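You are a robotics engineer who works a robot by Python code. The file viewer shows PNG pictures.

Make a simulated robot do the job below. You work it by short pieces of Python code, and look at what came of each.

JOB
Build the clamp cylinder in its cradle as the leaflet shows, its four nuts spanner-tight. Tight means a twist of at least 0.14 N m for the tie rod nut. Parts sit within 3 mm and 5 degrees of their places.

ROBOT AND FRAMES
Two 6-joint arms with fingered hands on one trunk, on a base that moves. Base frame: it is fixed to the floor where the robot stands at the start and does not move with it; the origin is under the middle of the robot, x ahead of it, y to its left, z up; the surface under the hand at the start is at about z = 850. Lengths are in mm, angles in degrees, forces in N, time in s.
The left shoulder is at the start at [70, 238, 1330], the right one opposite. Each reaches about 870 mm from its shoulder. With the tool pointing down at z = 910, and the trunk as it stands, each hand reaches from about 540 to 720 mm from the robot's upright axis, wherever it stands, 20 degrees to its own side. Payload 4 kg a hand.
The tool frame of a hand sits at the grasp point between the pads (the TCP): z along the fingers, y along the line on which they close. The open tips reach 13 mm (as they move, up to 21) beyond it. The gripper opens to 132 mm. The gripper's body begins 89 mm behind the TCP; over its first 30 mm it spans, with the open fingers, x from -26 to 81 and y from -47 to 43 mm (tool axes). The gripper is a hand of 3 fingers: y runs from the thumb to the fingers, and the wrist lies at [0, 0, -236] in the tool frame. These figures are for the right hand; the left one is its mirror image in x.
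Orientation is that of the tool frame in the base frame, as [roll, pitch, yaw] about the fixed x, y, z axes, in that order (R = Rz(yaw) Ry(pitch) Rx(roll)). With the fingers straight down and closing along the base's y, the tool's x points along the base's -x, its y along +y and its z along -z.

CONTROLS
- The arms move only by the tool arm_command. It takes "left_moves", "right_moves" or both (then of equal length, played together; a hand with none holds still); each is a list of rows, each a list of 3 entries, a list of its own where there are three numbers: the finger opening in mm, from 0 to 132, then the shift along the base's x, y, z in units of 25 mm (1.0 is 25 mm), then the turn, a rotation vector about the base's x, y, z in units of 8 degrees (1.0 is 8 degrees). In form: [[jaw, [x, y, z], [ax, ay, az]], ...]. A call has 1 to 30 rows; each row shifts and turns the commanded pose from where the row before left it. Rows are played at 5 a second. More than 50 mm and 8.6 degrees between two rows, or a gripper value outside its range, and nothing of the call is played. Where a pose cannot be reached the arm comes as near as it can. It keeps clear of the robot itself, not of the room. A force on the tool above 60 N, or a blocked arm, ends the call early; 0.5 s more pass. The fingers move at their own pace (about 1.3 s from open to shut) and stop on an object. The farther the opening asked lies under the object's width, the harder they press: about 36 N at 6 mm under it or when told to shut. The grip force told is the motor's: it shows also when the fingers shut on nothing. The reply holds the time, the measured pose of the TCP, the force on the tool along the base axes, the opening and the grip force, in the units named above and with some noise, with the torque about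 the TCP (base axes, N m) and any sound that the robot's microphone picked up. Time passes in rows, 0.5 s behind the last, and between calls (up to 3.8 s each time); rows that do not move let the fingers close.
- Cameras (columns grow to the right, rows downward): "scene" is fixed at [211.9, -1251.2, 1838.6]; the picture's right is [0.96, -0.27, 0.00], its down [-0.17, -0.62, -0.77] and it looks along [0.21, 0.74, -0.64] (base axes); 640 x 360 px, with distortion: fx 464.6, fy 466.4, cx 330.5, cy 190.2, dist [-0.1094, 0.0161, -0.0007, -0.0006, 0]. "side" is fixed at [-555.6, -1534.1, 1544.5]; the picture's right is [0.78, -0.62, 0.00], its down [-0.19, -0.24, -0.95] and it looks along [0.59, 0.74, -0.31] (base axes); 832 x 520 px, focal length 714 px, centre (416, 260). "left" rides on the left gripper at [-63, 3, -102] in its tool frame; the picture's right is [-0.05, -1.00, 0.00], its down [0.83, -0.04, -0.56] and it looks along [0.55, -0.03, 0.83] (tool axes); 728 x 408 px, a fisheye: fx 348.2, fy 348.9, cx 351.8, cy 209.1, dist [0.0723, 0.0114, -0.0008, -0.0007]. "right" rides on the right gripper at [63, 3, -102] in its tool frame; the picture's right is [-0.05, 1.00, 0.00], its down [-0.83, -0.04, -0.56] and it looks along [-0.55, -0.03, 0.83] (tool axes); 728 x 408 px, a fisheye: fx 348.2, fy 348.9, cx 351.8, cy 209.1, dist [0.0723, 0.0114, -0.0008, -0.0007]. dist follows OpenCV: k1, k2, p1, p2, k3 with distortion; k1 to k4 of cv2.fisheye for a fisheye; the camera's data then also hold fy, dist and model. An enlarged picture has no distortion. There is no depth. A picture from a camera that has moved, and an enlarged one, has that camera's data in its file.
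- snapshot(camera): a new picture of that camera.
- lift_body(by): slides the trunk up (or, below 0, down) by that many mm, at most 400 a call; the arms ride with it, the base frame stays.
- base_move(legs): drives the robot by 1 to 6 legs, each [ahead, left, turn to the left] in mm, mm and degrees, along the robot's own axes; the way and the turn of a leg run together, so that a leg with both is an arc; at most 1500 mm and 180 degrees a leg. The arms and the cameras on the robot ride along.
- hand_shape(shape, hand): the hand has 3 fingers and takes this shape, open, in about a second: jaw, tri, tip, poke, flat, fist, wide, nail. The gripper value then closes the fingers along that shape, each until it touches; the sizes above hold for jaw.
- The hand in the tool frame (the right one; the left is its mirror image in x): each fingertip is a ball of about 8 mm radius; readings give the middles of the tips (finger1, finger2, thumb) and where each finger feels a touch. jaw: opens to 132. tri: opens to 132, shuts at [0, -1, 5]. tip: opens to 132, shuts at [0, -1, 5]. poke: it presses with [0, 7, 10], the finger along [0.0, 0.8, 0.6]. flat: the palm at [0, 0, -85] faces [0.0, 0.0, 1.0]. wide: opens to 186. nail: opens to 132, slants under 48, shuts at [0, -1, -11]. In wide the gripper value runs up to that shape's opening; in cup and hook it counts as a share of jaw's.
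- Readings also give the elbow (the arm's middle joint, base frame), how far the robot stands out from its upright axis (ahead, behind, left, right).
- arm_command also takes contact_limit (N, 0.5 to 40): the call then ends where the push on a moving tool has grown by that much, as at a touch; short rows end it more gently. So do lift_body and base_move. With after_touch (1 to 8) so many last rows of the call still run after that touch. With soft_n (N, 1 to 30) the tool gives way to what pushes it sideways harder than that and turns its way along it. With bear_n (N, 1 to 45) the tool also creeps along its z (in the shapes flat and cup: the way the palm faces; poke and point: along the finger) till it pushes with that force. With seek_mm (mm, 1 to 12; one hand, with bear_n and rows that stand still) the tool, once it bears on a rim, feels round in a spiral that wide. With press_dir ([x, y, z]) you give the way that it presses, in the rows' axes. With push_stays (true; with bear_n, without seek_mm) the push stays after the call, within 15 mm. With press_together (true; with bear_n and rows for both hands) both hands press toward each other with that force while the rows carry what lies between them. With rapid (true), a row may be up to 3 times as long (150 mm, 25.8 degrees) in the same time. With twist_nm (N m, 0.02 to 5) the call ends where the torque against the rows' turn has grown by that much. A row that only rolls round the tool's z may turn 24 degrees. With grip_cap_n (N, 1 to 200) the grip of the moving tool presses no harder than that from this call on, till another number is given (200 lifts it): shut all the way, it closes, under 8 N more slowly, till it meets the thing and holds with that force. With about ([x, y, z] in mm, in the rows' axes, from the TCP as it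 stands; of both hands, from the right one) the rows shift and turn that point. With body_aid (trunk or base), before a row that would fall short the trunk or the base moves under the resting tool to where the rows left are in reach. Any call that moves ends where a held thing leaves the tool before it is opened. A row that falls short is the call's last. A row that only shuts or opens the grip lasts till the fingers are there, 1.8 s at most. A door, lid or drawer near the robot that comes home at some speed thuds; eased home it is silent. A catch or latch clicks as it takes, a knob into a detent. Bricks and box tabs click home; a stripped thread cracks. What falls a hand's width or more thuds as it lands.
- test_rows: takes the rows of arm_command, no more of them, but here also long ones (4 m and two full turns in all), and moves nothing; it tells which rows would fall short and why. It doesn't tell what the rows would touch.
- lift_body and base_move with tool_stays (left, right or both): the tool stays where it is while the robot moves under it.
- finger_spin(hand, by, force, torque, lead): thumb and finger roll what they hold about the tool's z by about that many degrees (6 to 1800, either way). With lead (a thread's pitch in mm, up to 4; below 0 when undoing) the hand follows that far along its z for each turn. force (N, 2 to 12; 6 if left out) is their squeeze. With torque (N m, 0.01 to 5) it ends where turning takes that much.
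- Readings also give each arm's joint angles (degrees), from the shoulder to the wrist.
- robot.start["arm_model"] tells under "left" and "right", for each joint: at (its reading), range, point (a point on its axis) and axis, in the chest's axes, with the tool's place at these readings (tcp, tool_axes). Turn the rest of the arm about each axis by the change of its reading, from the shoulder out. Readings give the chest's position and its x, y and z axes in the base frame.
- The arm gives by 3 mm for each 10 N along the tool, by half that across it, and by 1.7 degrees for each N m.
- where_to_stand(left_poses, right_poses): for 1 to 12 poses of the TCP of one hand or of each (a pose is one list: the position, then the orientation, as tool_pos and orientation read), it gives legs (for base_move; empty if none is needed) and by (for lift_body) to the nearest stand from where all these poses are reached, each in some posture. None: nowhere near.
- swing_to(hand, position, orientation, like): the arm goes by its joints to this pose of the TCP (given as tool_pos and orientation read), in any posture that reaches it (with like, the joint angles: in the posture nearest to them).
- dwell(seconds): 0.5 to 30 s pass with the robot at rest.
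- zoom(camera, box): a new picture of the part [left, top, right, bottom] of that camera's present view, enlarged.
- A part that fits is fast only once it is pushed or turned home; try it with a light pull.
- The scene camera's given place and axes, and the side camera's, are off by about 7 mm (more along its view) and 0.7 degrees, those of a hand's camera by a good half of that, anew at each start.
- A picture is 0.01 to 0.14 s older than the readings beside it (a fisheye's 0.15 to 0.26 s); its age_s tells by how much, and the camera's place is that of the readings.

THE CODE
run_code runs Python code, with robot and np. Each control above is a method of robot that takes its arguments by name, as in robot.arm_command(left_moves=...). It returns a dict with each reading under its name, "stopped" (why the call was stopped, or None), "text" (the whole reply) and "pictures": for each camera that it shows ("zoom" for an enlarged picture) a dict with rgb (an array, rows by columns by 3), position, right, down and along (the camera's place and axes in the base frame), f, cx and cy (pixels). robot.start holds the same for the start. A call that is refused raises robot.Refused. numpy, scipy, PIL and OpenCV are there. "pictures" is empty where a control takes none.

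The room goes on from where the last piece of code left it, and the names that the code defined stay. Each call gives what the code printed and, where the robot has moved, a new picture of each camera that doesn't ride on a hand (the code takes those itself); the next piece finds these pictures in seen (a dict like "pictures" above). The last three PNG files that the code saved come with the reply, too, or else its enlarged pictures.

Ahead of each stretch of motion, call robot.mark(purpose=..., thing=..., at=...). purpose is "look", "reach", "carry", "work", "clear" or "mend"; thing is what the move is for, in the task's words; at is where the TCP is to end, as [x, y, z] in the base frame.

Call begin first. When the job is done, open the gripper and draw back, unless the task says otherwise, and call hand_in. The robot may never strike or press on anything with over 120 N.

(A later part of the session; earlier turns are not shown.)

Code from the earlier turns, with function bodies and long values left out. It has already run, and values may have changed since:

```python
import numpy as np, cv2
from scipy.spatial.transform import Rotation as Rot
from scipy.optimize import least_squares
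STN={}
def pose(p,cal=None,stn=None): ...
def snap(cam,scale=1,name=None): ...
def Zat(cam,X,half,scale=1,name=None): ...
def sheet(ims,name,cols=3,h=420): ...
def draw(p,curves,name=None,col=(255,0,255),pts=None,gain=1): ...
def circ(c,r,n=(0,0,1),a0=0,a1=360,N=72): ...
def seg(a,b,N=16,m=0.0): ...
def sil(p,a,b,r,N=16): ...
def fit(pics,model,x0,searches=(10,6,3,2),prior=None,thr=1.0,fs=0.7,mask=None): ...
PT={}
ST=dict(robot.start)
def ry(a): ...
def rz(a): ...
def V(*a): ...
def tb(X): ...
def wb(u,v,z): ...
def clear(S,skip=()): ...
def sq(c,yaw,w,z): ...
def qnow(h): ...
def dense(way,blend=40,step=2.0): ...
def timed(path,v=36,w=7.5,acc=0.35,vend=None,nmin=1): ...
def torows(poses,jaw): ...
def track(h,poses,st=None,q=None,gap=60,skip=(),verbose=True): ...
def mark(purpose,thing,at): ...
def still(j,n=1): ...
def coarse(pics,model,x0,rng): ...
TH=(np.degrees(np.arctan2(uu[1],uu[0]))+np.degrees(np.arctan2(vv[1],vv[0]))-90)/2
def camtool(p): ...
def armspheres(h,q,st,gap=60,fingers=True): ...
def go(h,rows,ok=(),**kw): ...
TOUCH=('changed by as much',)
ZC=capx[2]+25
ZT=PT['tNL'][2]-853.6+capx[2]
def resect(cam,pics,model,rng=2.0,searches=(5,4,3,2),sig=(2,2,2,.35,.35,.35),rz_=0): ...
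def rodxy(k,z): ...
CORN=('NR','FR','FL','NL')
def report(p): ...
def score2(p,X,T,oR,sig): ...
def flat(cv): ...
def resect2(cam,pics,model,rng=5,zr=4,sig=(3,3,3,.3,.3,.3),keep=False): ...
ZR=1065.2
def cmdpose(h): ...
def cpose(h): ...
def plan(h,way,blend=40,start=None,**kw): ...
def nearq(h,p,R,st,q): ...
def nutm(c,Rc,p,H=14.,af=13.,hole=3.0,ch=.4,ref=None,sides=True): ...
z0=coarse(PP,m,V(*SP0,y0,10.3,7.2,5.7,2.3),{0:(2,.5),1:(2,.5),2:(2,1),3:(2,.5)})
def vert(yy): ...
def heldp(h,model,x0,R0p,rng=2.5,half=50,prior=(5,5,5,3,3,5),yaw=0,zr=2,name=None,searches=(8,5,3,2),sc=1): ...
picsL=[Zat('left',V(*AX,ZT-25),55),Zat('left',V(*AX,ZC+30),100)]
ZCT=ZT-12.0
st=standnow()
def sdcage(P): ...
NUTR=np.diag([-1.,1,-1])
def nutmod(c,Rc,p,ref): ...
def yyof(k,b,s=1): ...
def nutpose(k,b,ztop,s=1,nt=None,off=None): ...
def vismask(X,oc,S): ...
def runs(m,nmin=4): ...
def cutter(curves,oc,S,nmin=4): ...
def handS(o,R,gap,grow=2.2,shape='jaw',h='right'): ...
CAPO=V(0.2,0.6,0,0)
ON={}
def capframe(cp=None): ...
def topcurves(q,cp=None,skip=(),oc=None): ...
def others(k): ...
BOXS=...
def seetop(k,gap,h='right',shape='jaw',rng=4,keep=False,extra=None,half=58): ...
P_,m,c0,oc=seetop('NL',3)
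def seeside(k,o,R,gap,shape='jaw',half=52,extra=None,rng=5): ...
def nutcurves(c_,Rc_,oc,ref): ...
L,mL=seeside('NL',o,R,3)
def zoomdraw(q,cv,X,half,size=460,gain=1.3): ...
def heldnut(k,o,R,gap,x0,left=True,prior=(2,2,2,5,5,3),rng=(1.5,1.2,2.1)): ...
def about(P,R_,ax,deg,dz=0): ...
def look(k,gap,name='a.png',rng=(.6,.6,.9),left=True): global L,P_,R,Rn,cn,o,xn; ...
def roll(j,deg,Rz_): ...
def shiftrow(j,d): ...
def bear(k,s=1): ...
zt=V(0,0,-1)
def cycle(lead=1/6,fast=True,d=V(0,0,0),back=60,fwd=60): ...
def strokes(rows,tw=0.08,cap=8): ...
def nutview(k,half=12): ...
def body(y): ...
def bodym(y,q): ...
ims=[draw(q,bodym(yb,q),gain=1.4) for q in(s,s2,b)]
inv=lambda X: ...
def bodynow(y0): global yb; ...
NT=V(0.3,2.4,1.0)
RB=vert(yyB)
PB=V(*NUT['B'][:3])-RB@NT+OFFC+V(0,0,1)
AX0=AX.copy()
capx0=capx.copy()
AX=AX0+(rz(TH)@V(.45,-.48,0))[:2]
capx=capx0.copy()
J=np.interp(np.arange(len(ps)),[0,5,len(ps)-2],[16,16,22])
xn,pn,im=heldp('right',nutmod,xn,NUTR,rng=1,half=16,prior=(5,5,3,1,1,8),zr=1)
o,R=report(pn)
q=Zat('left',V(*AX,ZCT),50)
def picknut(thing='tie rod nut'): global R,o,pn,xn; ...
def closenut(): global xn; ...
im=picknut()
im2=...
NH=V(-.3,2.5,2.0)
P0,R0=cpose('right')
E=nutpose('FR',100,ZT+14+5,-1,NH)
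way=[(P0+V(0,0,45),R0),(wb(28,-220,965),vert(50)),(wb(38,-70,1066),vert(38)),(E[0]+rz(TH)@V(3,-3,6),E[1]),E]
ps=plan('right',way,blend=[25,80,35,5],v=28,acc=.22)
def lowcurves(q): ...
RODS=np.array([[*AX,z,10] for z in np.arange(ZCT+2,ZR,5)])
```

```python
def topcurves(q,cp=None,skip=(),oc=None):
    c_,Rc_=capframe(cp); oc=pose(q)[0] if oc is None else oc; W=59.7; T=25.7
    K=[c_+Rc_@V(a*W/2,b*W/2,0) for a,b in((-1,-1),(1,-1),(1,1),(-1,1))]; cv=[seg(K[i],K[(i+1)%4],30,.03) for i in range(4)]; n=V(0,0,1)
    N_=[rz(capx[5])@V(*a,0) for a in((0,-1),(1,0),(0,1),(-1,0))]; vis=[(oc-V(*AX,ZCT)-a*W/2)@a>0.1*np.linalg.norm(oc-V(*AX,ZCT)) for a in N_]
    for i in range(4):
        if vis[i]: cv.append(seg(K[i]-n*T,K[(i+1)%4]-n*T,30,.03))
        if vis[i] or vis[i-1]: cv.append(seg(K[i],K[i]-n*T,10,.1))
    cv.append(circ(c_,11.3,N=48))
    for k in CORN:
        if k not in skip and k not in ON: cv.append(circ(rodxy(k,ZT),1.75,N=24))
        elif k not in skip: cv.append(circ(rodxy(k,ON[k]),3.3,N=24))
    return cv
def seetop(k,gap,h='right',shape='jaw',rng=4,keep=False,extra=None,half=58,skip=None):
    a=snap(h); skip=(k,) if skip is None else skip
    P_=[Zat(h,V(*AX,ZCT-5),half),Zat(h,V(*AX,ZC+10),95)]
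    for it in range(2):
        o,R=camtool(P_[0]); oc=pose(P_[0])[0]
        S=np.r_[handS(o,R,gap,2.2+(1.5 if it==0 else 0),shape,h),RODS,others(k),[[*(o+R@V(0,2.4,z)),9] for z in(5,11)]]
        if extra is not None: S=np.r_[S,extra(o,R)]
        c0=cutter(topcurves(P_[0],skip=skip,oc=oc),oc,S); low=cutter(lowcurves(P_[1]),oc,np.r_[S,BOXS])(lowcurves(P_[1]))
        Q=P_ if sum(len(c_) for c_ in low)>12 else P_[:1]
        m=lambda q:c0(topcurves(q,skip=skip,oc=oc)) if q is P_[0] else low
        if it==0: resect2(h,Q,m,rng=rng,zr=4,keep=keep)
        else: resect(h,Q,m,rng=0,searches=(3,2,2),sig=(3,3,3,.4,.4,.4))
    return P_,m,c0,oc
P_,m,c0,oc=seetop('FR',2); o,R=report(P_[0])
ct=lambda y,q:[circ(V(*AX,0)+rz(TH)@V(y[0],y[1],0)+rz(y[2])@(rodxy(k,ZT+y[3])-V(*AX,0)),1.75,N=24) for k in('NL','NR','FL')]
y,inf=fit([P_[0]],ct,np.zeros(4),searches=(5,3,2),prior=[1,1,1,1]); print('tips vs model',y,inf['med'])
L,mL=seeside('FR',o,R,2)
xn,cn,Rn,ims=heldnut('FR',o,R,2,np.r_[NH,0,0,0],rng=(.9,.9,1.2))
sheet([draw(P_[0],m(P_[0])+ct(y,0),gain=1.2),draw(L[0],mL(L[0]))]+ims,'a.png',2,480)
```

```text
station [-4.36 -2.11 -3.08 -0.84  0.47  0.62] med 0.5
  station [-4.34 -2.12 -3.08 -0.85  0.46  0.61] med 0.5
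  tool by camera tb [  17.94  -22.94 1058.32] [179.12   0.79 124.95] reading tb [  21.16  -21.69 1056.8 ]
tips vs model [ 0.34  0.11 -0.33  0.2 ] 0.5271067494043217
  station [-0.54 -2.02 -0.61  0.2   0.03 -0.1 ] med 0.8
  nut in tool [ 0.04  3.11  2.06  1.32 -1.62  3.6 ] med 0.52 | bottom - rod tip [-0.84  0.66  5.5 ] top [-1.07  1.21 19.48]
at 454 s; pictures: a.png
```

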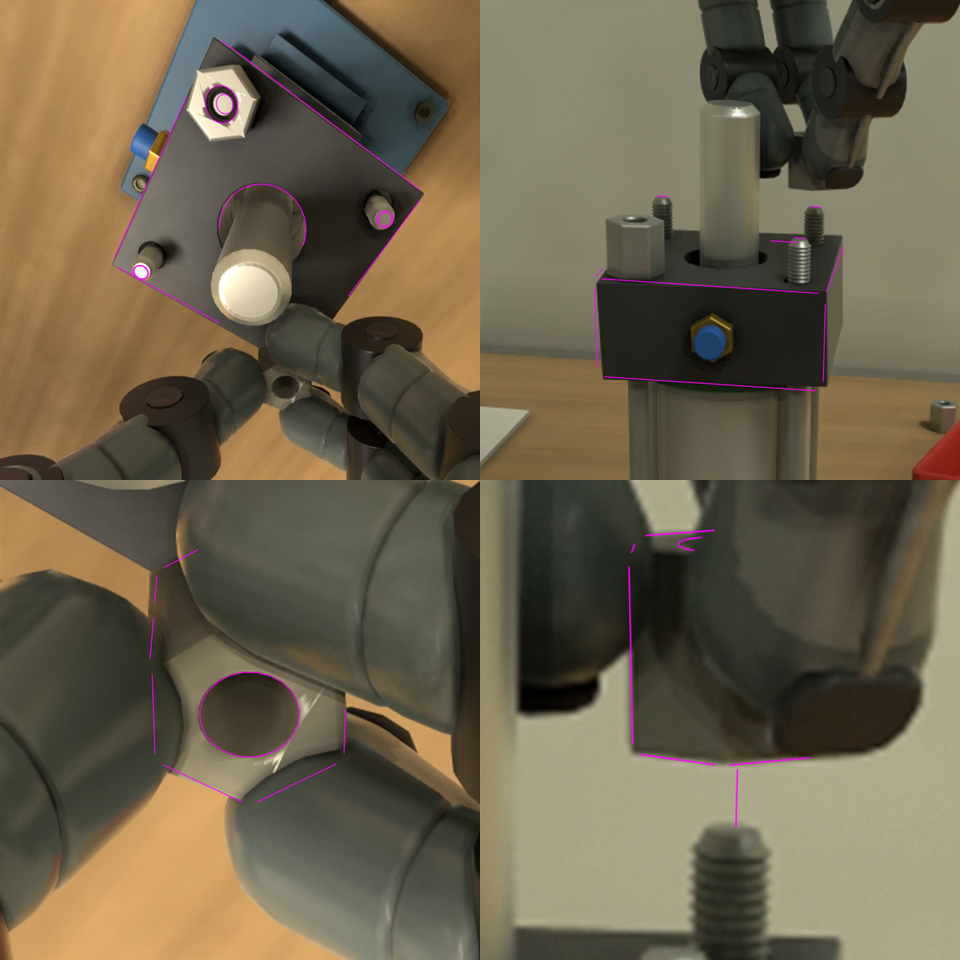

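```python
def setbody(du,dv,dy):
    global AX,capx
    AX=AX0+(rz(TH)@V(du,dv,0))[:2]; capx=capx0.copy(); capx[:2]=AX; capx[5]=capx0[5]+dy
BODY=V(.45,-.48,-1.1)
def joint(k,gap,shape='jaw',extra=None,show=True,free=1.):
    global CAPO,BODY,P_,L,o,R
    o,R=camtool(P_[0]); Qs=[P_[0],Zat('right',V(*AX,866),130),L[0],L[1]]; O=[pose(q)[0] for q in Qs]
    S=np.r_[handS(o,R,gap,2.2,shape),RODS,others(k),[[*(o+R@V(0,2.4,z)),9] for z in(5,11)]]
    if extra is not None: S=np.r_[S,extra(o,R)]
    def raw(i,cp):
        q=Qs[i]
        if i==0: return topcurves(q,cp,CORN,O[0])+[circ(rodxy(j,ZT),1.75,N=24) for j in CORN if j!=k]*3
        if i==1: return [circ(PT[j],4.2,N=16) for j in('cNL','cNR','cFL','cFR')]+lowcurves(q)
        if i==2: return topcurves(q,cp,CORN,O[2])[:-1]+[c_ for j in CORN if j not in ON for c_ in sil(q,rodxy(j,ZCT+2.5),rodxy(j,ZT-2.5),2.8,10)+[seg(rodxy(j,ZT)+rz(TH)@V(0,-1.5,0),rodxy(j,ZT)+rz(TH)@V(0,1.5,0),5)]]
        return [cv for j in('NL','NR') for cv in sil(q,rodxy(j,ZC+62),rodxy(j,ZCT-40),2.73,16)]+[circ(PT[j],4.2,N=16) for j in('cNL','cNR','cFR')]
    S2=np.r_[handS(o,R,gap,2.2,shape),RODS[:,:]*V(1,1,1,.9)]
    C=[cutter(raw(0,CAPO),O[0],S),cutter(raw(1,CAPO),O[1],np.r_[S,BOXS]),cutter(raw(2,CAPO),O[2],S2),lambda c_:c_]
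    def mdl(x,q):
        i=[j for j in range(4) if Qs[j] is q][0]; setbody(*x[15:18]); cv=C[i](raw(i,V(x[12],x[13],0,x[14]))); a=0 if i<2 else 6
        M=Rot.from_rotvec(x[a+3:a+6],degrees=True).as_matrix(); cen=V(*AX0,ZT)
        return [(c_-cen)@M.T+cen+x[a:a+3] for c_ in cv]
    x0=np.r_[np.zeros(12),CAPO[[0,1,3]],BODY]
    x,inf=fit(Qs,mdl,x0,searches=(6,4,3,2),prior=[2,2,2,1,1,1,2,2,2,.3,.3,.3,.8*free,.8*free,.8*free,.4*free,.4*free,.5*free])
    print('right',x[:6],'left',x[6:12],'cap',x[12:15],'body',x[15:],round(inf['med'],2))
    ims=[draw(q,mdl(x,q),gain=1.2) for q in Qs]; CAPO=V(x[12],x[13],0,x[14]); BODY=x[15:].copy(); setbody(*BODY)
    fin=[C[i](raw(i,CAPO)) for i in range(4)]; mm2=lambda q:fin[[j for j in range(4) if Qs[j] is q][0]]
    resect('right',Qs[:2],mm2,rng=0,searches=(8,5,3,2),sig=(3,3,3,1,1,1)); resect('left',Qs[2:],mm2,rng=0,searches=(5,3,2),sig=(5,5,3,.3,.3,.3)); o,R=report(P_[0])
    return ims
ims0=joint('FR',2)
xn,cn,Rn,ims=heldnut('FR',o,R,2,np.r_[NH,0,0,0],rng=(.9,.9,1.2))
sheet(ims0[:3]+ims,'a.png',3,420)
```

```text
right [-2.59 -0.38  0.32  0.08 -1.27 -0.98] left [ 1.13  1.05 -0.97 -0.13 -0.15 -0.13] cap [-0.42  0.72  1.03] body [ 3.27 -0.61 -0.53] 0.51
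  station [-5.72 -2.55 -2.85 -1.    0.69  1.49] med 0.56
  station [ 1.86 -2.68 -2.16  0.13 -0.18 -0.05] med 0.64
  tool by camera tb [  17.23  -23.44 1058.07] [178.45   0.97 124.34] reading tb [  21.16  -21.69 1056.8 ]
  nut in tool [ 0.91  2.54  0.9  -1.01  0.04 -2.3 ] med 0.51 | bottom - rod tip [-5.15  1.17  6.41] top [-5.79  1.   20.4 ]
at 454 s; pictures: a.png
```

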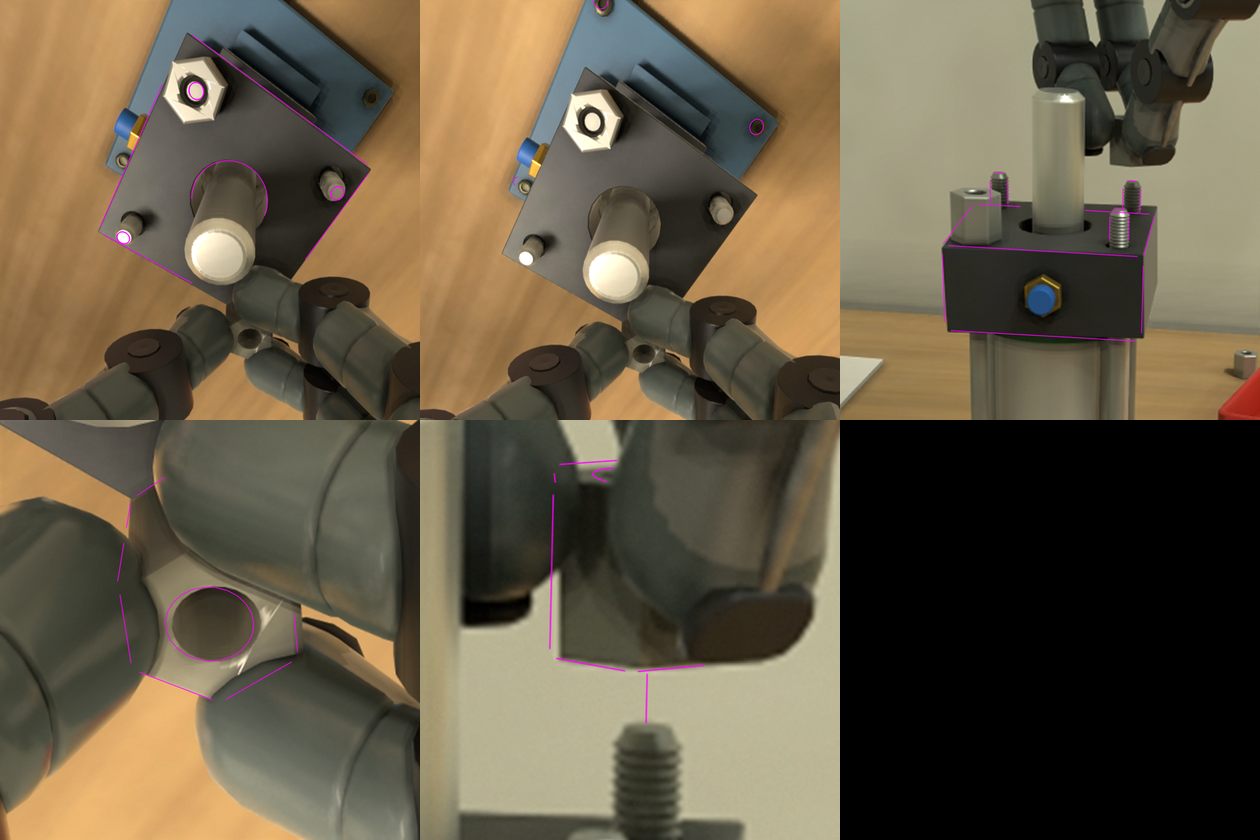

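```python
BODY=V(.45,-.48,-1.1); setbody(*BODY); CAPO=V(0,0,0,0)
def stn_from(q,t,yaw,cen,rot=None):
    "the scene appears moved by (t,yaw about cen): move the camera the other way and store it as this station"
    key=(q['cam'],q['st']); o1,R1=pose(q); M=rz(-yaw); o2=cen+M@(o1-cen-t)
    R2=M@R1 if np.allclose(R1[:,2],q['along'],atol=.1) else R1@M.T
    def res(s):
        oo,RR=pose(q,None,{key:s}); return np.r_[oo-o2,100*(RR-R2).ravel()]
    STN[key]=least_squares(res,STN.get(key,np.zeros(6))).x
from scipy.optimize import least_squares
def seetop2(k,gap,shape='jaw',extra=None,half=58,rng=4,capfree=.6,rot=(.08,-.3,.03),t0=None,skip=None,nutin=True):
    global CAPO,P_,o,R
    a=snap('right'); q=Zat('right',V(*AX,ZCT-5),half); key=('right',q['st']); STN[key]=np.r_[V(.6,-1.4,-2.8) if t0 is None else t0,rot]; cen=V(*AX,ZT)
    skip=(k,) if skip is None else skip
    for it in range(2):
        o,R=camtool(q); oc=pose(q)[0]
        S=np.r_[handS(o,R,gap,2.2+(2 if it==0 else 0),shape),RODS,others(k)]
        if nutin: S=np.r_[S,[[*(o+R@V(0,2.4,z)),9] for z in(5,11)]]
        if extra is not None: S=np.r_[S,extra(o,R)]
        raw=lambda cp:topcurves(q,cp,CORN,oc)+[circ(rodxy(j,ZT),1.75,N=24) for j in CORN if j not in skip and j not in ON]*2+[circ(rodxy(j,ON[j]),3.3,N=24) for j in ON if j not in skip]+lowcurves(q)
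        n0=len(raw(CAPO))-len(lowcurves(q)); A=cutter(raw(CAPO)[:n0],oc,S); B=cutter(raw(CAPO)[n0:],oc,np.r_[S,BOXS])
        def mdl(x,_q):
            cv=raw(V(x[4],x[5],0,x[6])); M=rz(x[3]); return [(c_-cen)@M.T+cen+x[:3] for c_ in A(cv[:n0])+B(cv[n0:])]
        x=np.r_[0,0,0,0,CAPO[[0,1,3]]]
        if it==0: x=coarse([q],mdl,x,{0:(rng,.7),1:(rng,.7),2:(4.5,1.5)})
        x,inf=fit([q],mdl,x,searches=(8,5,3,2) if it==0 else (3,2,2),prior=[3,3,3,1,capfree,capfree,capfree])
        im=draw(q,mdl(x,q),gain=1.3); CAPO=V(x[4],x[5],0,x[6]); stn_from(q,x[:3],x[3],cen)
    print('  stn',STN[key],'cap',CAPO,'med',round(inf['med'],2)); P_=[q]; o,R=report(q); return im
im=seetop2('FR',2)
L,mL=seeside('FR',o,R,2)
xn,cn,Rn,ims=heldnut('FR',o,R,2,np.r_[NH,0,0,0],rng=(.9,.9,1.2))
sheet([im,draw(L[0],mL(L[0]))]+ims,'a.png',2,480)
```

```text
stn [-2.2  -0.1  -2.71  0.08 -0.48  0.3 ] cap [-0.24  0.75  0.   -0.26] med 0.44
  tool by camera tb [  18.22  -23.06 1058.1 ] [-179.97   -0.18  124.7 ] reading tb [  21.16  -21.69 1056.8 ]
  station [-0.72 -2.47 -0.55  0.16  0.03 -0.01] med 0.83
  nut in tool [ 0.13  3.16  1.76  0.79 -1.8   2.02] med 0.48 | bottom - rod tip [-0.8   0.75  5.51] top [-0.85  1.19 19.5 ]
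at 454 s; pictures: a.png
```

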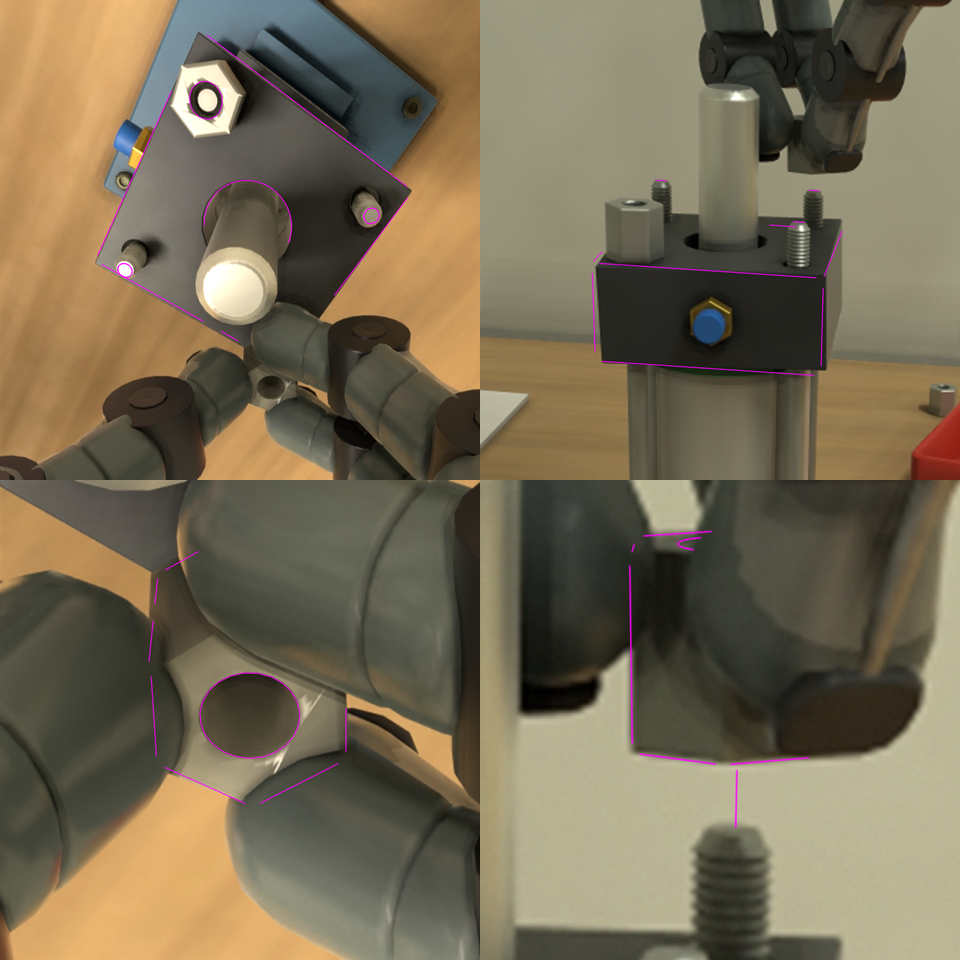

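```python
q=P_[0]; cv=topcurves(q,CAPO,CORN)+[circ(rodxy(j,ZT),1.75,N=24) for j in CORN]+[circ(rodxy('NL',ON['NL']),3.3,N=24)]
ims=[zoomdraw(q,cv,rodxy(j,ZT-4),14,400) for j in('NL','NR','FL')]
cvl=topcurves(L[0],CAPO,CORN)+[c_ for j in CORN for c_ in sil(L[0],rodxy(j,ZCT),rodxy(j,ZT),3,10)]+[c_ for j in('NL','NR') for c_ in sil(L[0],rodxy(j,ZC+62),rodxy(j,ZCT-30),2.73,16)]
sheet(ims+[zoomdraw(L[0],cvl,rodxy(j,ZCT-10),28,400,1.6) for j in('NL','NR')],'a.png',3,400)
```

```text
at 454 s; pictures: a.png
```

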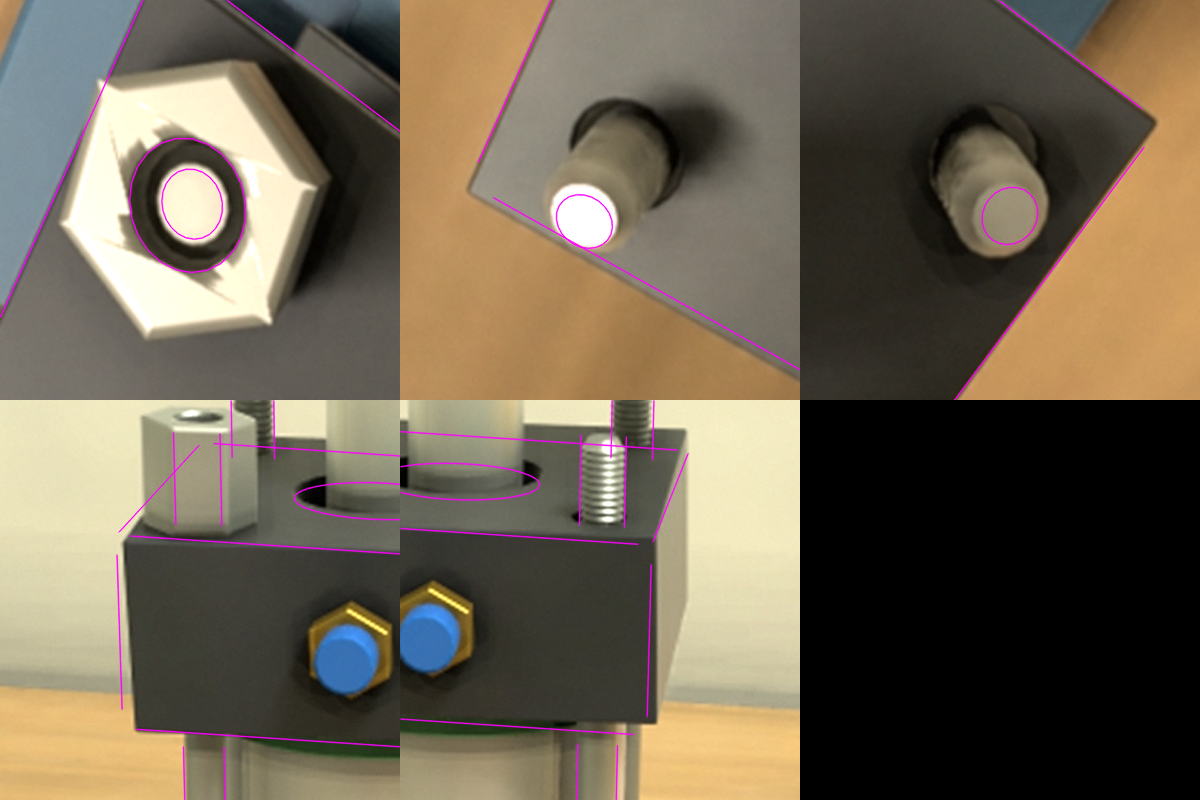

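```python
def cap6curves(y,oc,side=False):
    c_=V(*AX,ZCT)+rz(TH)@y[:3]; Rc_=rz(TH)@Rot.from_rotvec(y[3:6],degrees=True).as_matrix()@rz(capx[5]-TH); W=59.7; T=25.7; n=Rc_[:,2]
    K=[c_+Rc_@V(a*W/2,b*W/2,0) for a,b in((-1,-1),(1,-1),(1,1),(-1,1))]; cv=[seg(K[i],K[(i+1)%4],30,.03) for i in range(4)]
    N_=[rz(capx[5])@V(*a,0) for a in((0,-1),(1,0),(0,1),(-1,0))]; vis=[(oc-V(*AX,ZCT)-a*W/2)@a>0.06*np.linalg.norm(oc-V(*AX,ZCT)) for a in N_]
    for i in range(4):
        if vis[i]: cv.append(seg(K[i]-n*T,K[(i+1)%4]-n*T,30,.03))
        if vis[i] or vis[i-1]: cv.append(seg(K[i],K[i]-n*T,10,.1))
    return cv+[circ(c_,11.3,n,N=48)]
def leftrods(q):
    cv=[c_ for j in('NL','NR') for c_ in sil(q,rodxy(j,ZC+62),rodxy(j,ZCT-34),2.73,16)]
    if q is L[0]: cv+=[c_ for j in CORN if j not in ON for c_ in sil(q,rodxy(j,ZT-8),rodxy(j,ZT-2.5),2.75,8)+[seg(rodxy(j,ZT)+rz(TH)@V(0,-1.5,0),rodxy(j,ZT)+rz(TH)@V(0,1.5,0),5)]*2]
    else: cv+=[circ(PT[j],4.2,N=16) for j in('cNL','cNR','cFR')]
    return cv
resect('left',L,leftrods,rng=0,searches=(5,3,2),sig=(5,5,3,.2,.2,.3))
oc=pose(L[0])[0]; S=np.r_[RODS*V(1,1,1,.9),others('FR')]; y0=V(0,0,1,-1.5,-1.5,0); cu=cutter(cap6curves(y0,oc),oc,S)
y=coarse([L[0]],lambda y,q:cu(cap6curves(y,oc)),y0,{1:(1.5,.5),2:(1.5,.5),3:(2,1),4:(2,1)})
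y,inf=fit([L[0]],lambda y,q:cu(cap6curves(y,oc)),y,searches=(6,4,3,2),prior=[.3,2,2,3,3,1]); print('cap from the left',y,inf['med']); ycap6=y
nm=lambda z,q:nutm(rodxy('NL',z[0])+rz(TH)@V(0,z[1],0),rz(z[2]),q,hole=3.3,ch=.3,ref=(rodxy('NL',ZCT+14),rz(z0[2])))
z0=max([V(ZCT+14+dz,0,a) for a in range(0,60,4) for dz in(-1,-.5,0,.5)],key=lambda z:score2(L[0],*flat(nutm(rodxy('NL',z[0]),rz(z[2]),L[0],hole=3.3,ch=.3)),pose(L[0]),1.5))
z,inf=fit([L[0]],nm,z0,searches=(4,3,2),prior=[1,.5,5]); print('NL nut top over nominal',z[0]-ZCT-14,z[1:],inf['med'])
sheet([zoomdraw(L[0],cu(cap6curves(y,oc))+nm(z,L[0])+leftrods(L[0]),V(*AX,ZCT-5),45,800,1.5)],'a.png',1,800)
```

```text
station [-0.84 -1.19 -1.26  0.27  0.06 -0.04] med 0.68
cap from the left [ 2.    0.81  0.53 -1.74 -2.3   0.53] 0.23332951997074536
NL nut top over nominal -0.09426545076121329 [-0.27 55.16] 0.7289540444862246
at 454 s; pictures: a.png
```

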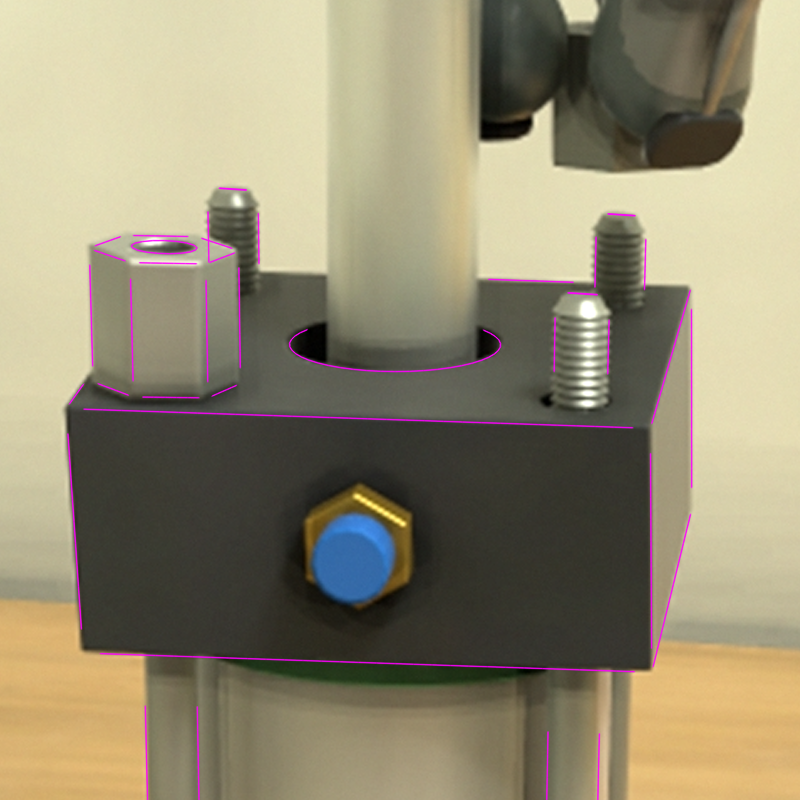

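```python
CAPT=V(-1.74,-2.3,1.1)  # tilt about u, v and lift
def topcurves(q,cp=None,skip=(),oc=None):
    cp=CAPO if cp is None else cp; oc=pose(q)[0] if oc is None else oc
    cv=cap6curves(V(cp[0],cp[1],CAPT[2],CAPT[0],CAPT[1],cp[3]),oc)
    for k in CORN:
        if k not in skip and k not in ON: cv.append(circ(rodxy(k,ZT),1.95,N=24))
        elif k not in skip: cv.append(circ(rodxy(k,ON[k]),3.3,N=24))
    return cv
CAPO=V(-.5,.7,0,0)
im=seetop2('FR',2,t0=V(-2.2,-.1,-2.7))
resect('left',L,leftrods,rng=0,searches=(5,3,2),sig=(5,5,3,.2,.2,.3))
L,mL=seeside('FR',o,R,2)
xn,cn,Rn,ims=heldnut('FR',o,R,2,xn,rng=(.6,.6,.6))
sheet([im,draw(L[0],mL(L[0]))]+ims,'a.png',2,480)
```

```text
stn [-2.11  0.17 -3.19  0.08 -0.55  0.41] cap [-0.42  0.84  0.   -0.05] med 0.46
  tool by camera tb [  18.15  -23.05 1058.65] [-179.97   -0.18  124.56] reading tb [  21.16  -21.69 1056.8 ]
  station [-0.8  -1.18 -1.28  0.28  0.05 -0.04] med 0.65
  station [-5.63 -0.77 -2.24  0.31  0.61 -0.08] med 0.55
  nut in tool [-0.11  3.07  2.15  0.7  -1.12  3.94] med 0.64 | bottom - rod tip [-0.88  0.66  5.67] top [-0.85  0.95 19.67]
at 454 s; pictures: a.png
```

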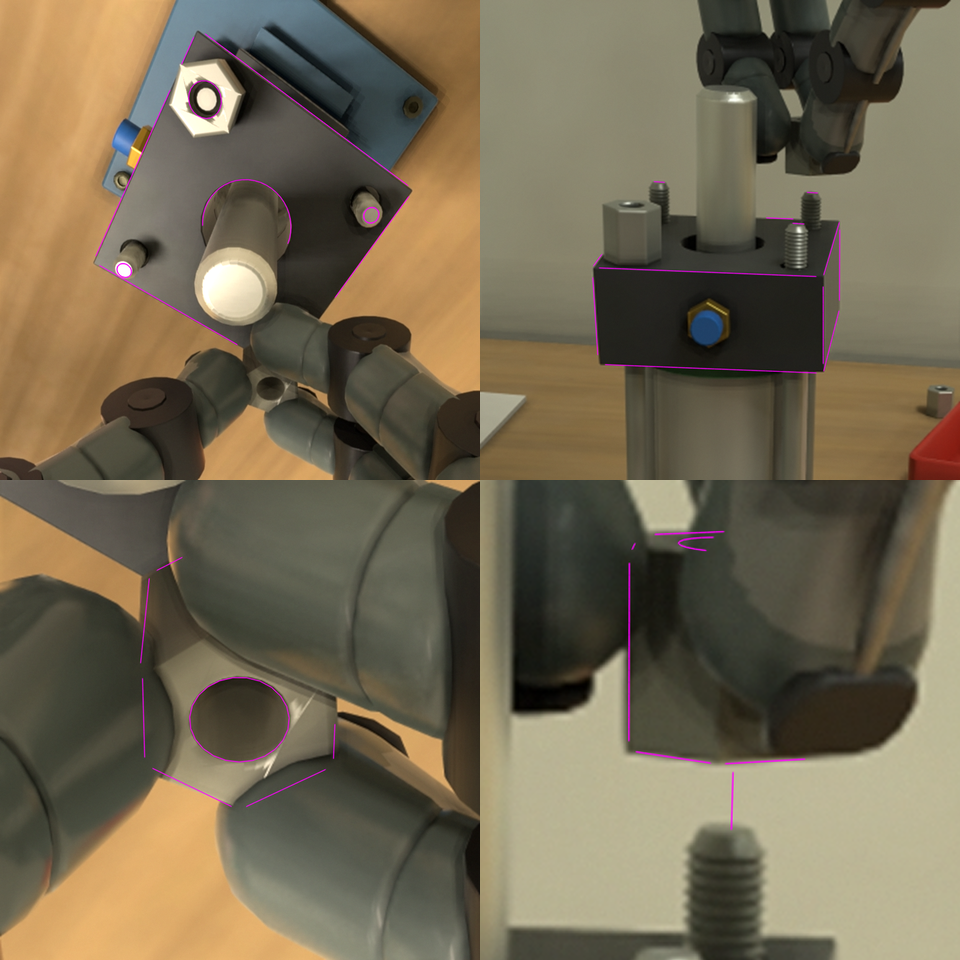

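```python
def slidenut(k,e,h0,turn):
    P0,R0=cpose('right'); ax=P0+R0@V(xn[0],xn[1],0); d=-rz(TH)@V(e[0],e[1],0)*.8
    A1=about(P0,R0,ax,turn,-(h0-2)); A1=(A1[0]+d,A1[1])
    ps=timed(dense([(P0,R0),A1]),v=1.5,w=5,acc=.6)+[A1]+[(A1[0]-V(0,0,z),A1[1]) for z in list(np.arange(1,8.1,1.0))+list(np.arange(8.6,13.5,.6))]
    print(len(ps)); go('right',torows(ps,0)+still(0,2),contact_limit=2.5,ok=TOUCH)
def look(k,gap,name='a.png',rng=(.9,.9,1.5),left=True):
    global L,xn,cn,Rn
    im=seetop2(k,gap,capfree=.3)
    if left: L,mL=seeside(k,o,R,gap)
    xn,cn,Rn,ims=heldnut(k,o,R,gap,np.r_[xn[:3],0,0,0],rng=rng,left=left); print('  tool',rz(-TH)@(o-rodxy(k,ZT)),'cmd-vision',rz(-TH)@(cmdpose('right')-o))
    sheet([im]+ims+([draw(L[0],mL(L[0]))] if left else []),name,2,420)
slidenut('FR',(-.9,.4),5.6,18)
print(bear('FR',-1)); look('FR',2)
```

```text
24
t=458.6 right tb=[  20.93  -23.17 1043.  ] pos=[390.4, -180.2, 1043.0] ori=[180.0, 0.0, 155.6] F=[-0.8, 0.2, 1.2] T=[0.02, 0.02, 0.0] gap=0.0 grip=5.9 q=[  37.    5.   64.    4. -100.   14.]
   stopped: stopped in row 22 (right hand): the force on the tool changed by as much as was asked; the commanded pose now lies on the row's line, as far along as the tool got | right_touch: [[6.2, 4.2, 5.4], [-6.8, 5.4, 7.9], [0.2, -3.1, 4.6]] | right joints allow a turn about the tool's z of: [150.0, -180.0] | stopped in row 22 (right hand): the force on the tool changed by as much as was asked; the commanded pose now lies on the row's line, as far along as the tool got
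81.90436362170408
  stn [-2.28 -0.55 -2.23  0.08 -0.65  0.56] cap [-0.53  0.59  0.   -0.12] med 0.43
  tool by camera tb [  19.24  -24.36 1044.33] [-179.78   -0.03  142.21] reading tb [  20.93  -23.17 1043.  ]
  station [-6.09  1.8  -4.21  0.48  0.6   0.28] med 0.46
  nut in tool [-0.36  2.76  1.51  0.55 -2.3  -3.48] med 0.67 | bottom - rod tip [-0.03 -0.55 -8.01] top [-0.37 -0.08  5.98]
  tool [-2.34 -2.03  7.5 ] cmd-vision [ 2.63  1.02 -1.03]
at 459 s; pictures: scene, side, a.png
```

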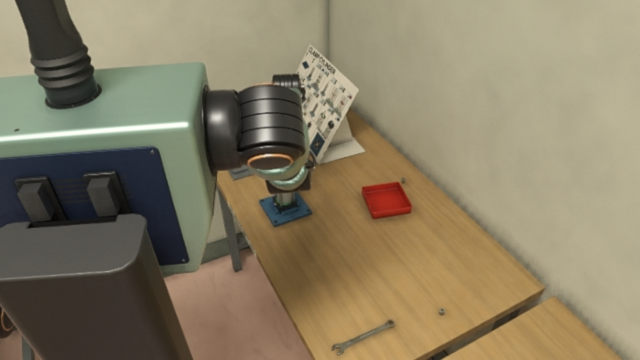

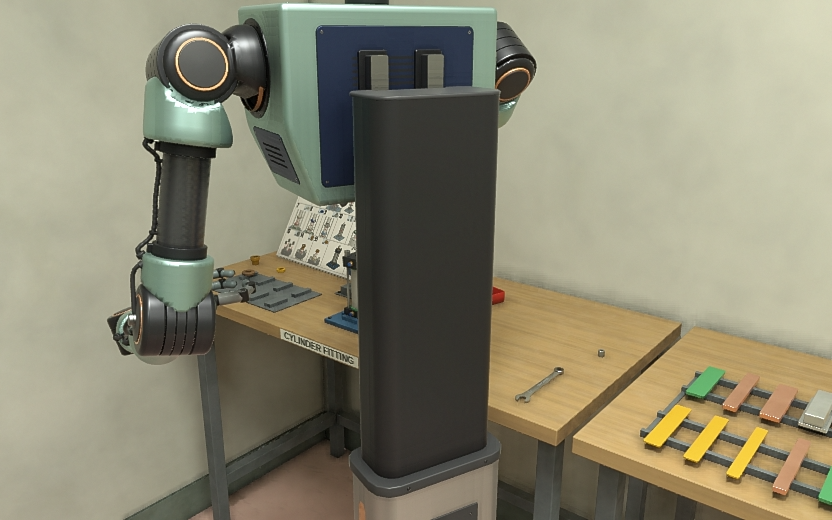

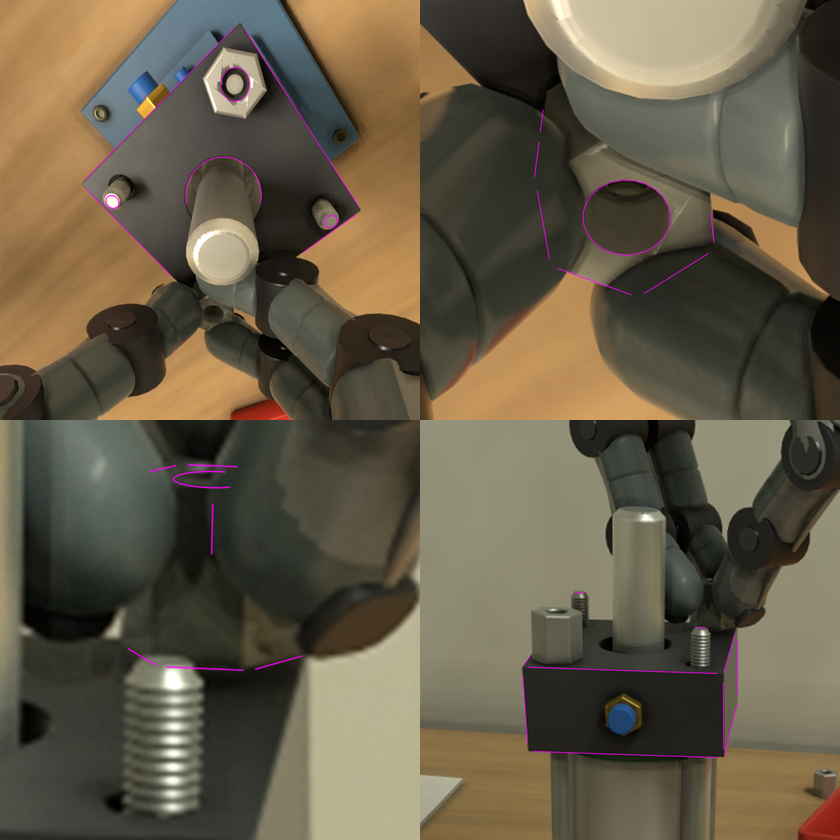

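```python
NA=V(-.3,2.5,2)
mark('work','tie rod nut',cmdpose('right')-V(0,0,4))
strokes([roll(0,a,zt) for a in(8,21,21,8)]+still(14,1)+[roll(14,-a,zt) for a in(8,22,22,8)],tw=.1,cap=6)
print(bear('FR',-1))
P0,R0=cpose('right'); Pback=P0.copy()
mark('mend','top cap',P0-V(0,0,6))
go('right',[shiftrow(14,V(0,0,-.7))]*13+still(14,2),contact_limit=8,ok=TOUCH)
print('went',cmdpose('right')-P0)
def capcheck(name='a.png'):
    global L,ycap6
    L=[Zat('left',V(*AX,ZCT),52),Zat('left',V(*AX,ZC+30),100)]; resect2('left',L,leftrods,rng=5,zr=0,sig=(5,5,3,.15,.15,.3))
    oc=pose(L[0])[0]; o,R=camtool(snap('right')); S=np.r_[RODS*V(1,1,1,.9),others('FR'),handS(o,R,14,4)]; y0=V(0,0,0,0,0,0); cu=cutter(cap6curves(y0,oc),oc,S)
    y=coarse([L[0]],lambda y,q:cu(cap6curves(y,oc)),y0,{1:(1.5,.5),2:(1.5,.5),3:(2,1),4:(2,1)})
    y,inf=fit([L[0]],lambda y,q:cu(cap6curves(y,oc)),y,searches=(6,4,3,2),prior=[.02,2,2,3,3,1]); print('cap from the left',y,inf['med']); ycap6=y
    sheet([zoomdraw(L[0],cu(cap6curves(y,oc)),V(*AX,ZCT-5),45,640,1.5)],name,1,640)
capcheck()
```

```text
t=461.6 right tb=[  22.43  -23.81 1041.5 ] pos=[392.0, -180.5, 1041.5] ori=[180.0, 0.0, 157.8] F=[0.1, -0.4, -0.3] T=[-0.02, 0.02, -0.03] gap=12.7 grip=0.1 q=[  36.    5.   64.    4. -100.   12.]
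   stopped: None | right joints allow a turn about the tool's z of: [160.0, -180.0]
79.70436362170403
t=464.9 right tb=[  21.45  -21.75 1036.8 ] pos=[390.6, -178.7, 1036.8] ori=[179.7, 0.0, 157.5] F=[0.6, -0.2, 3.7] T=[0.06, -0.03, -0.03] gap=13.2 grip=0.0 q=[ 36.   5.  63.   4. -99.  12.]
   stopped: None | left_mean force: [-0.08, 0.31, 0.04] | right_mean force: [1.3, -0.13, 3.31] | right_touch: [[7.5, 13.5, 14.5], -, -] | right joints allow a turn about the tool's z of: [160.0, -180.0]
went [ 0.14 -0.27 -9.39]
  station [-0.74 -2.21 -0.6   0.16  0.02 -0.13] med 0.71
cap from the left [ 0.    0.83  0.32 -0.58 -1.33  0.31] 0.3631934685121322
at 465 s; pictures: scene, side, a.png
```

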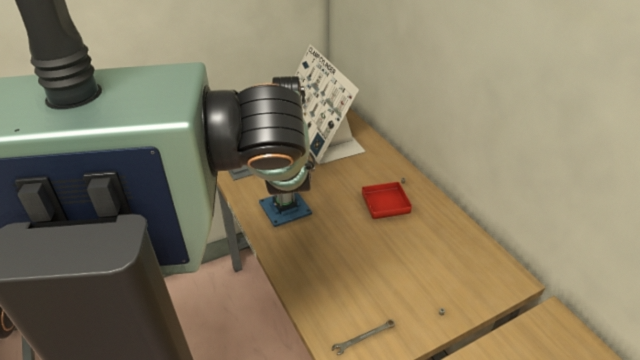

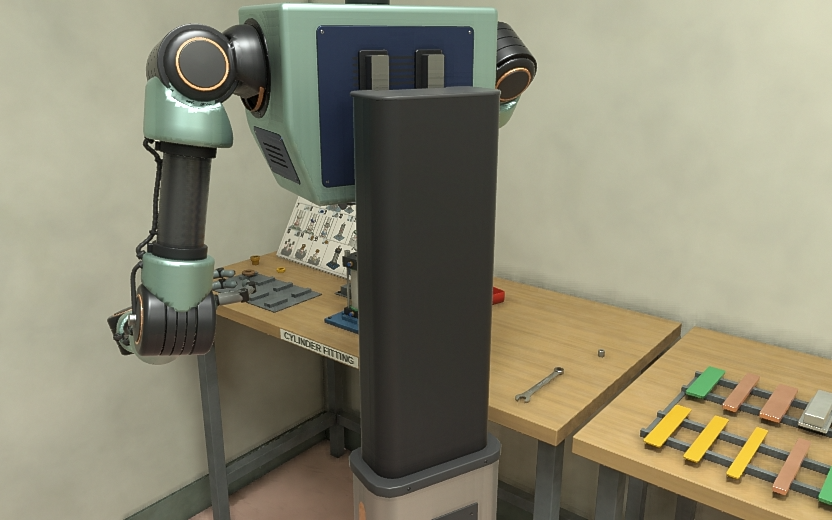

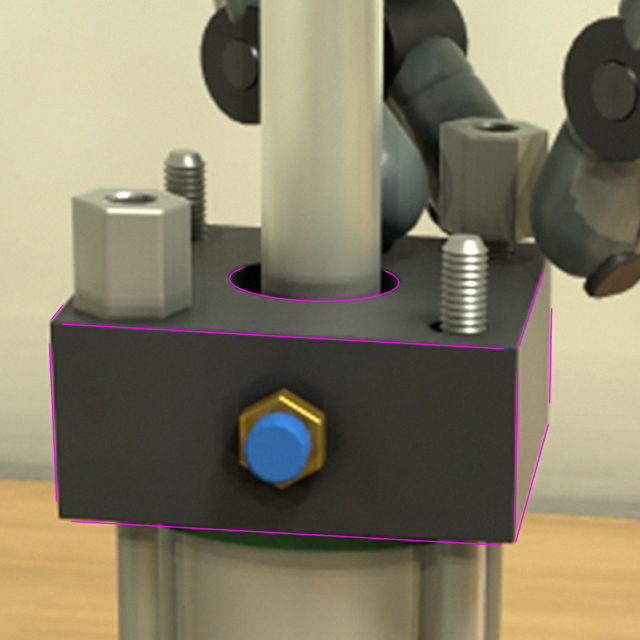

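```python
go('right',[shiftrow(14,V(0,0,-.7))]*8+still(14,3),contact_limit=7,ok=TOUCH)
print('went',cmdpose('right')-Pback)
capcheck()
```

```text
t=466.6 right tb=[  22.77  -21.33 1035.6 ] pos=[391.8, -178.0, 1035.6] ori=[179.7, -0.3, 157.5] F=[0.9, 1.4, 4.8] T=[0.1, -0.07, 0.02] gap=12.8 grip=0.0 q=[ 36.   5.  63.   4. -99.  12.]
   stopped: stopped in row 6 (right hand): the force on the tool changed by as much as was asked; the commanded pose now lies on the row's line, as far along as the tool got | right_touch: [[11.5, 13.6, 14.1], -, -] | right joints allow a turn about the tool's z of: [160.0, -180.0] | stopped in row 6 (right hand): the force on the tool changed by as much as was asked; the commanded pose now lies on the row's line, as far along as the tool got
went [-0.14 -0.26 -7.09]
  station [-0.12 -1.45 -2.51  0.23 -0.02 -0.35] med 0.37
cap from the left [-0.    0.38  0.12 -0.63 -1.18 -0.43] 0.20279439891171347
at 467 s; pictures: scene, side, a.png
```

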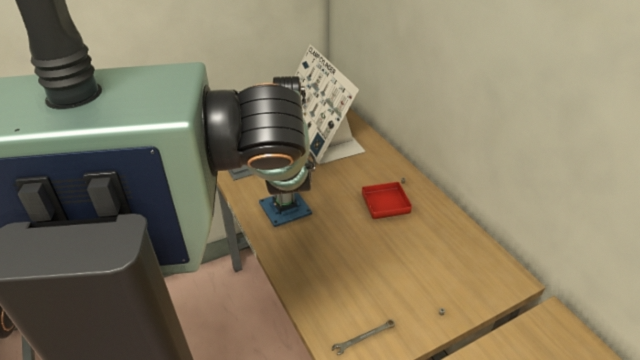

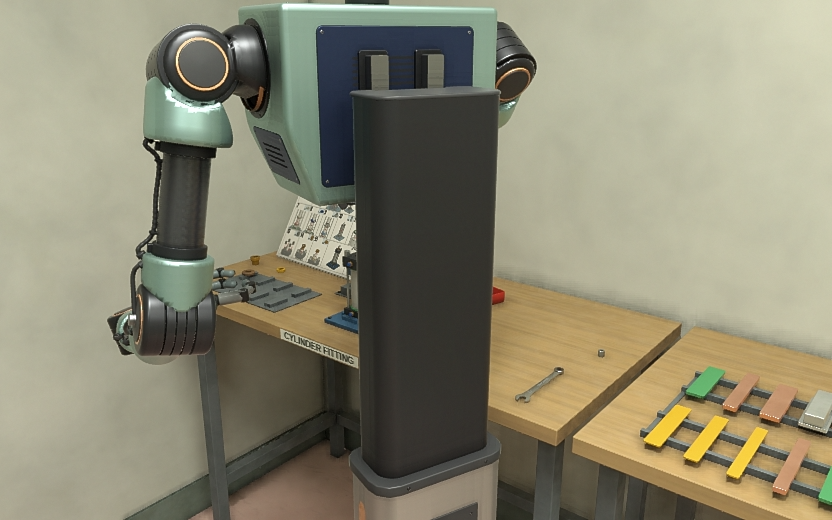

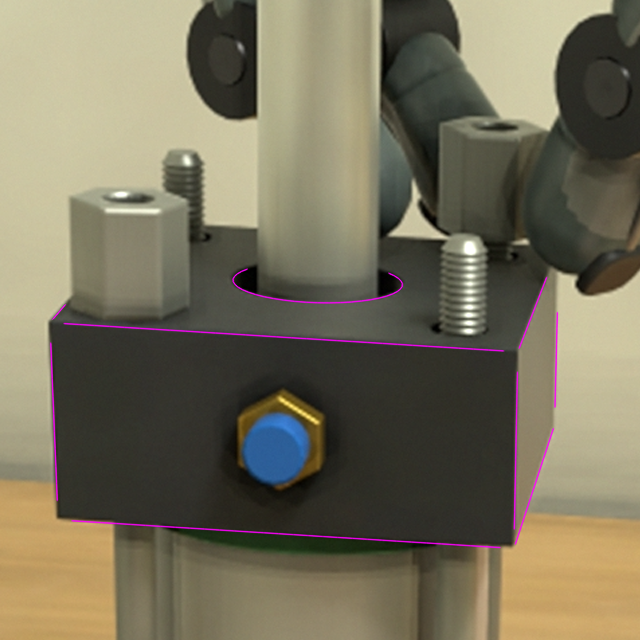

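```python
Lnow=L; setbody(0,0,0); ON_=dict(ON); ON.clear(); L=picsL
resect2('left',L,leftrods,rng=5,zr=0,sig=(5,5,3,.15,.15,.3))
oc=pose(L[0])[0]; S=np.r_[RODS*V(1,1,1,.9),others('FR'),handS(V(*AX,1019.3),vert(90),54,3)]; y0=np.zeros(6); cu=cutter(cap6curves(y0,oc),oc,S)
y=coarse([L[0]],lambda y,q:cu(cap6curves(y,oc)),y0,{1:(1.5,.5),2:(1.5,.5),3:(2,1),4:(2,1)})
y,inf=fit([L[0]],lambda y,q:cu(cap6curves(y,oc)),y,searches=(6,4,3,2),prior=[.02,2,2,3,3,1]); print('level cap from the left',y,inf['med'])
imA=zoomdraw(L[0],cu(cap6curves(y,oc)),V(*AX,ZCT-5),45,600,1.5)
setbody(*BODY); ON.update(ON_); L=Lnow
oc=pose(L[0])[0]
sheet([imA,zoomdraw(L[0],cap6curves(V(0,.4,y[2],y[3],y[4],-.4),oc),V(*AX,ZCT-5),45,600,1.5)],'a.png',2,600)
```

```text
station [ 0.73  0.01 -1.78  0.35  0.03 -0.24] med 0.54
level cap from the left [ 0.    0.72  0.13 -0.01 -0.3  -0.02] 0.36634793266093635
at 467 s; pictures: a.png
```

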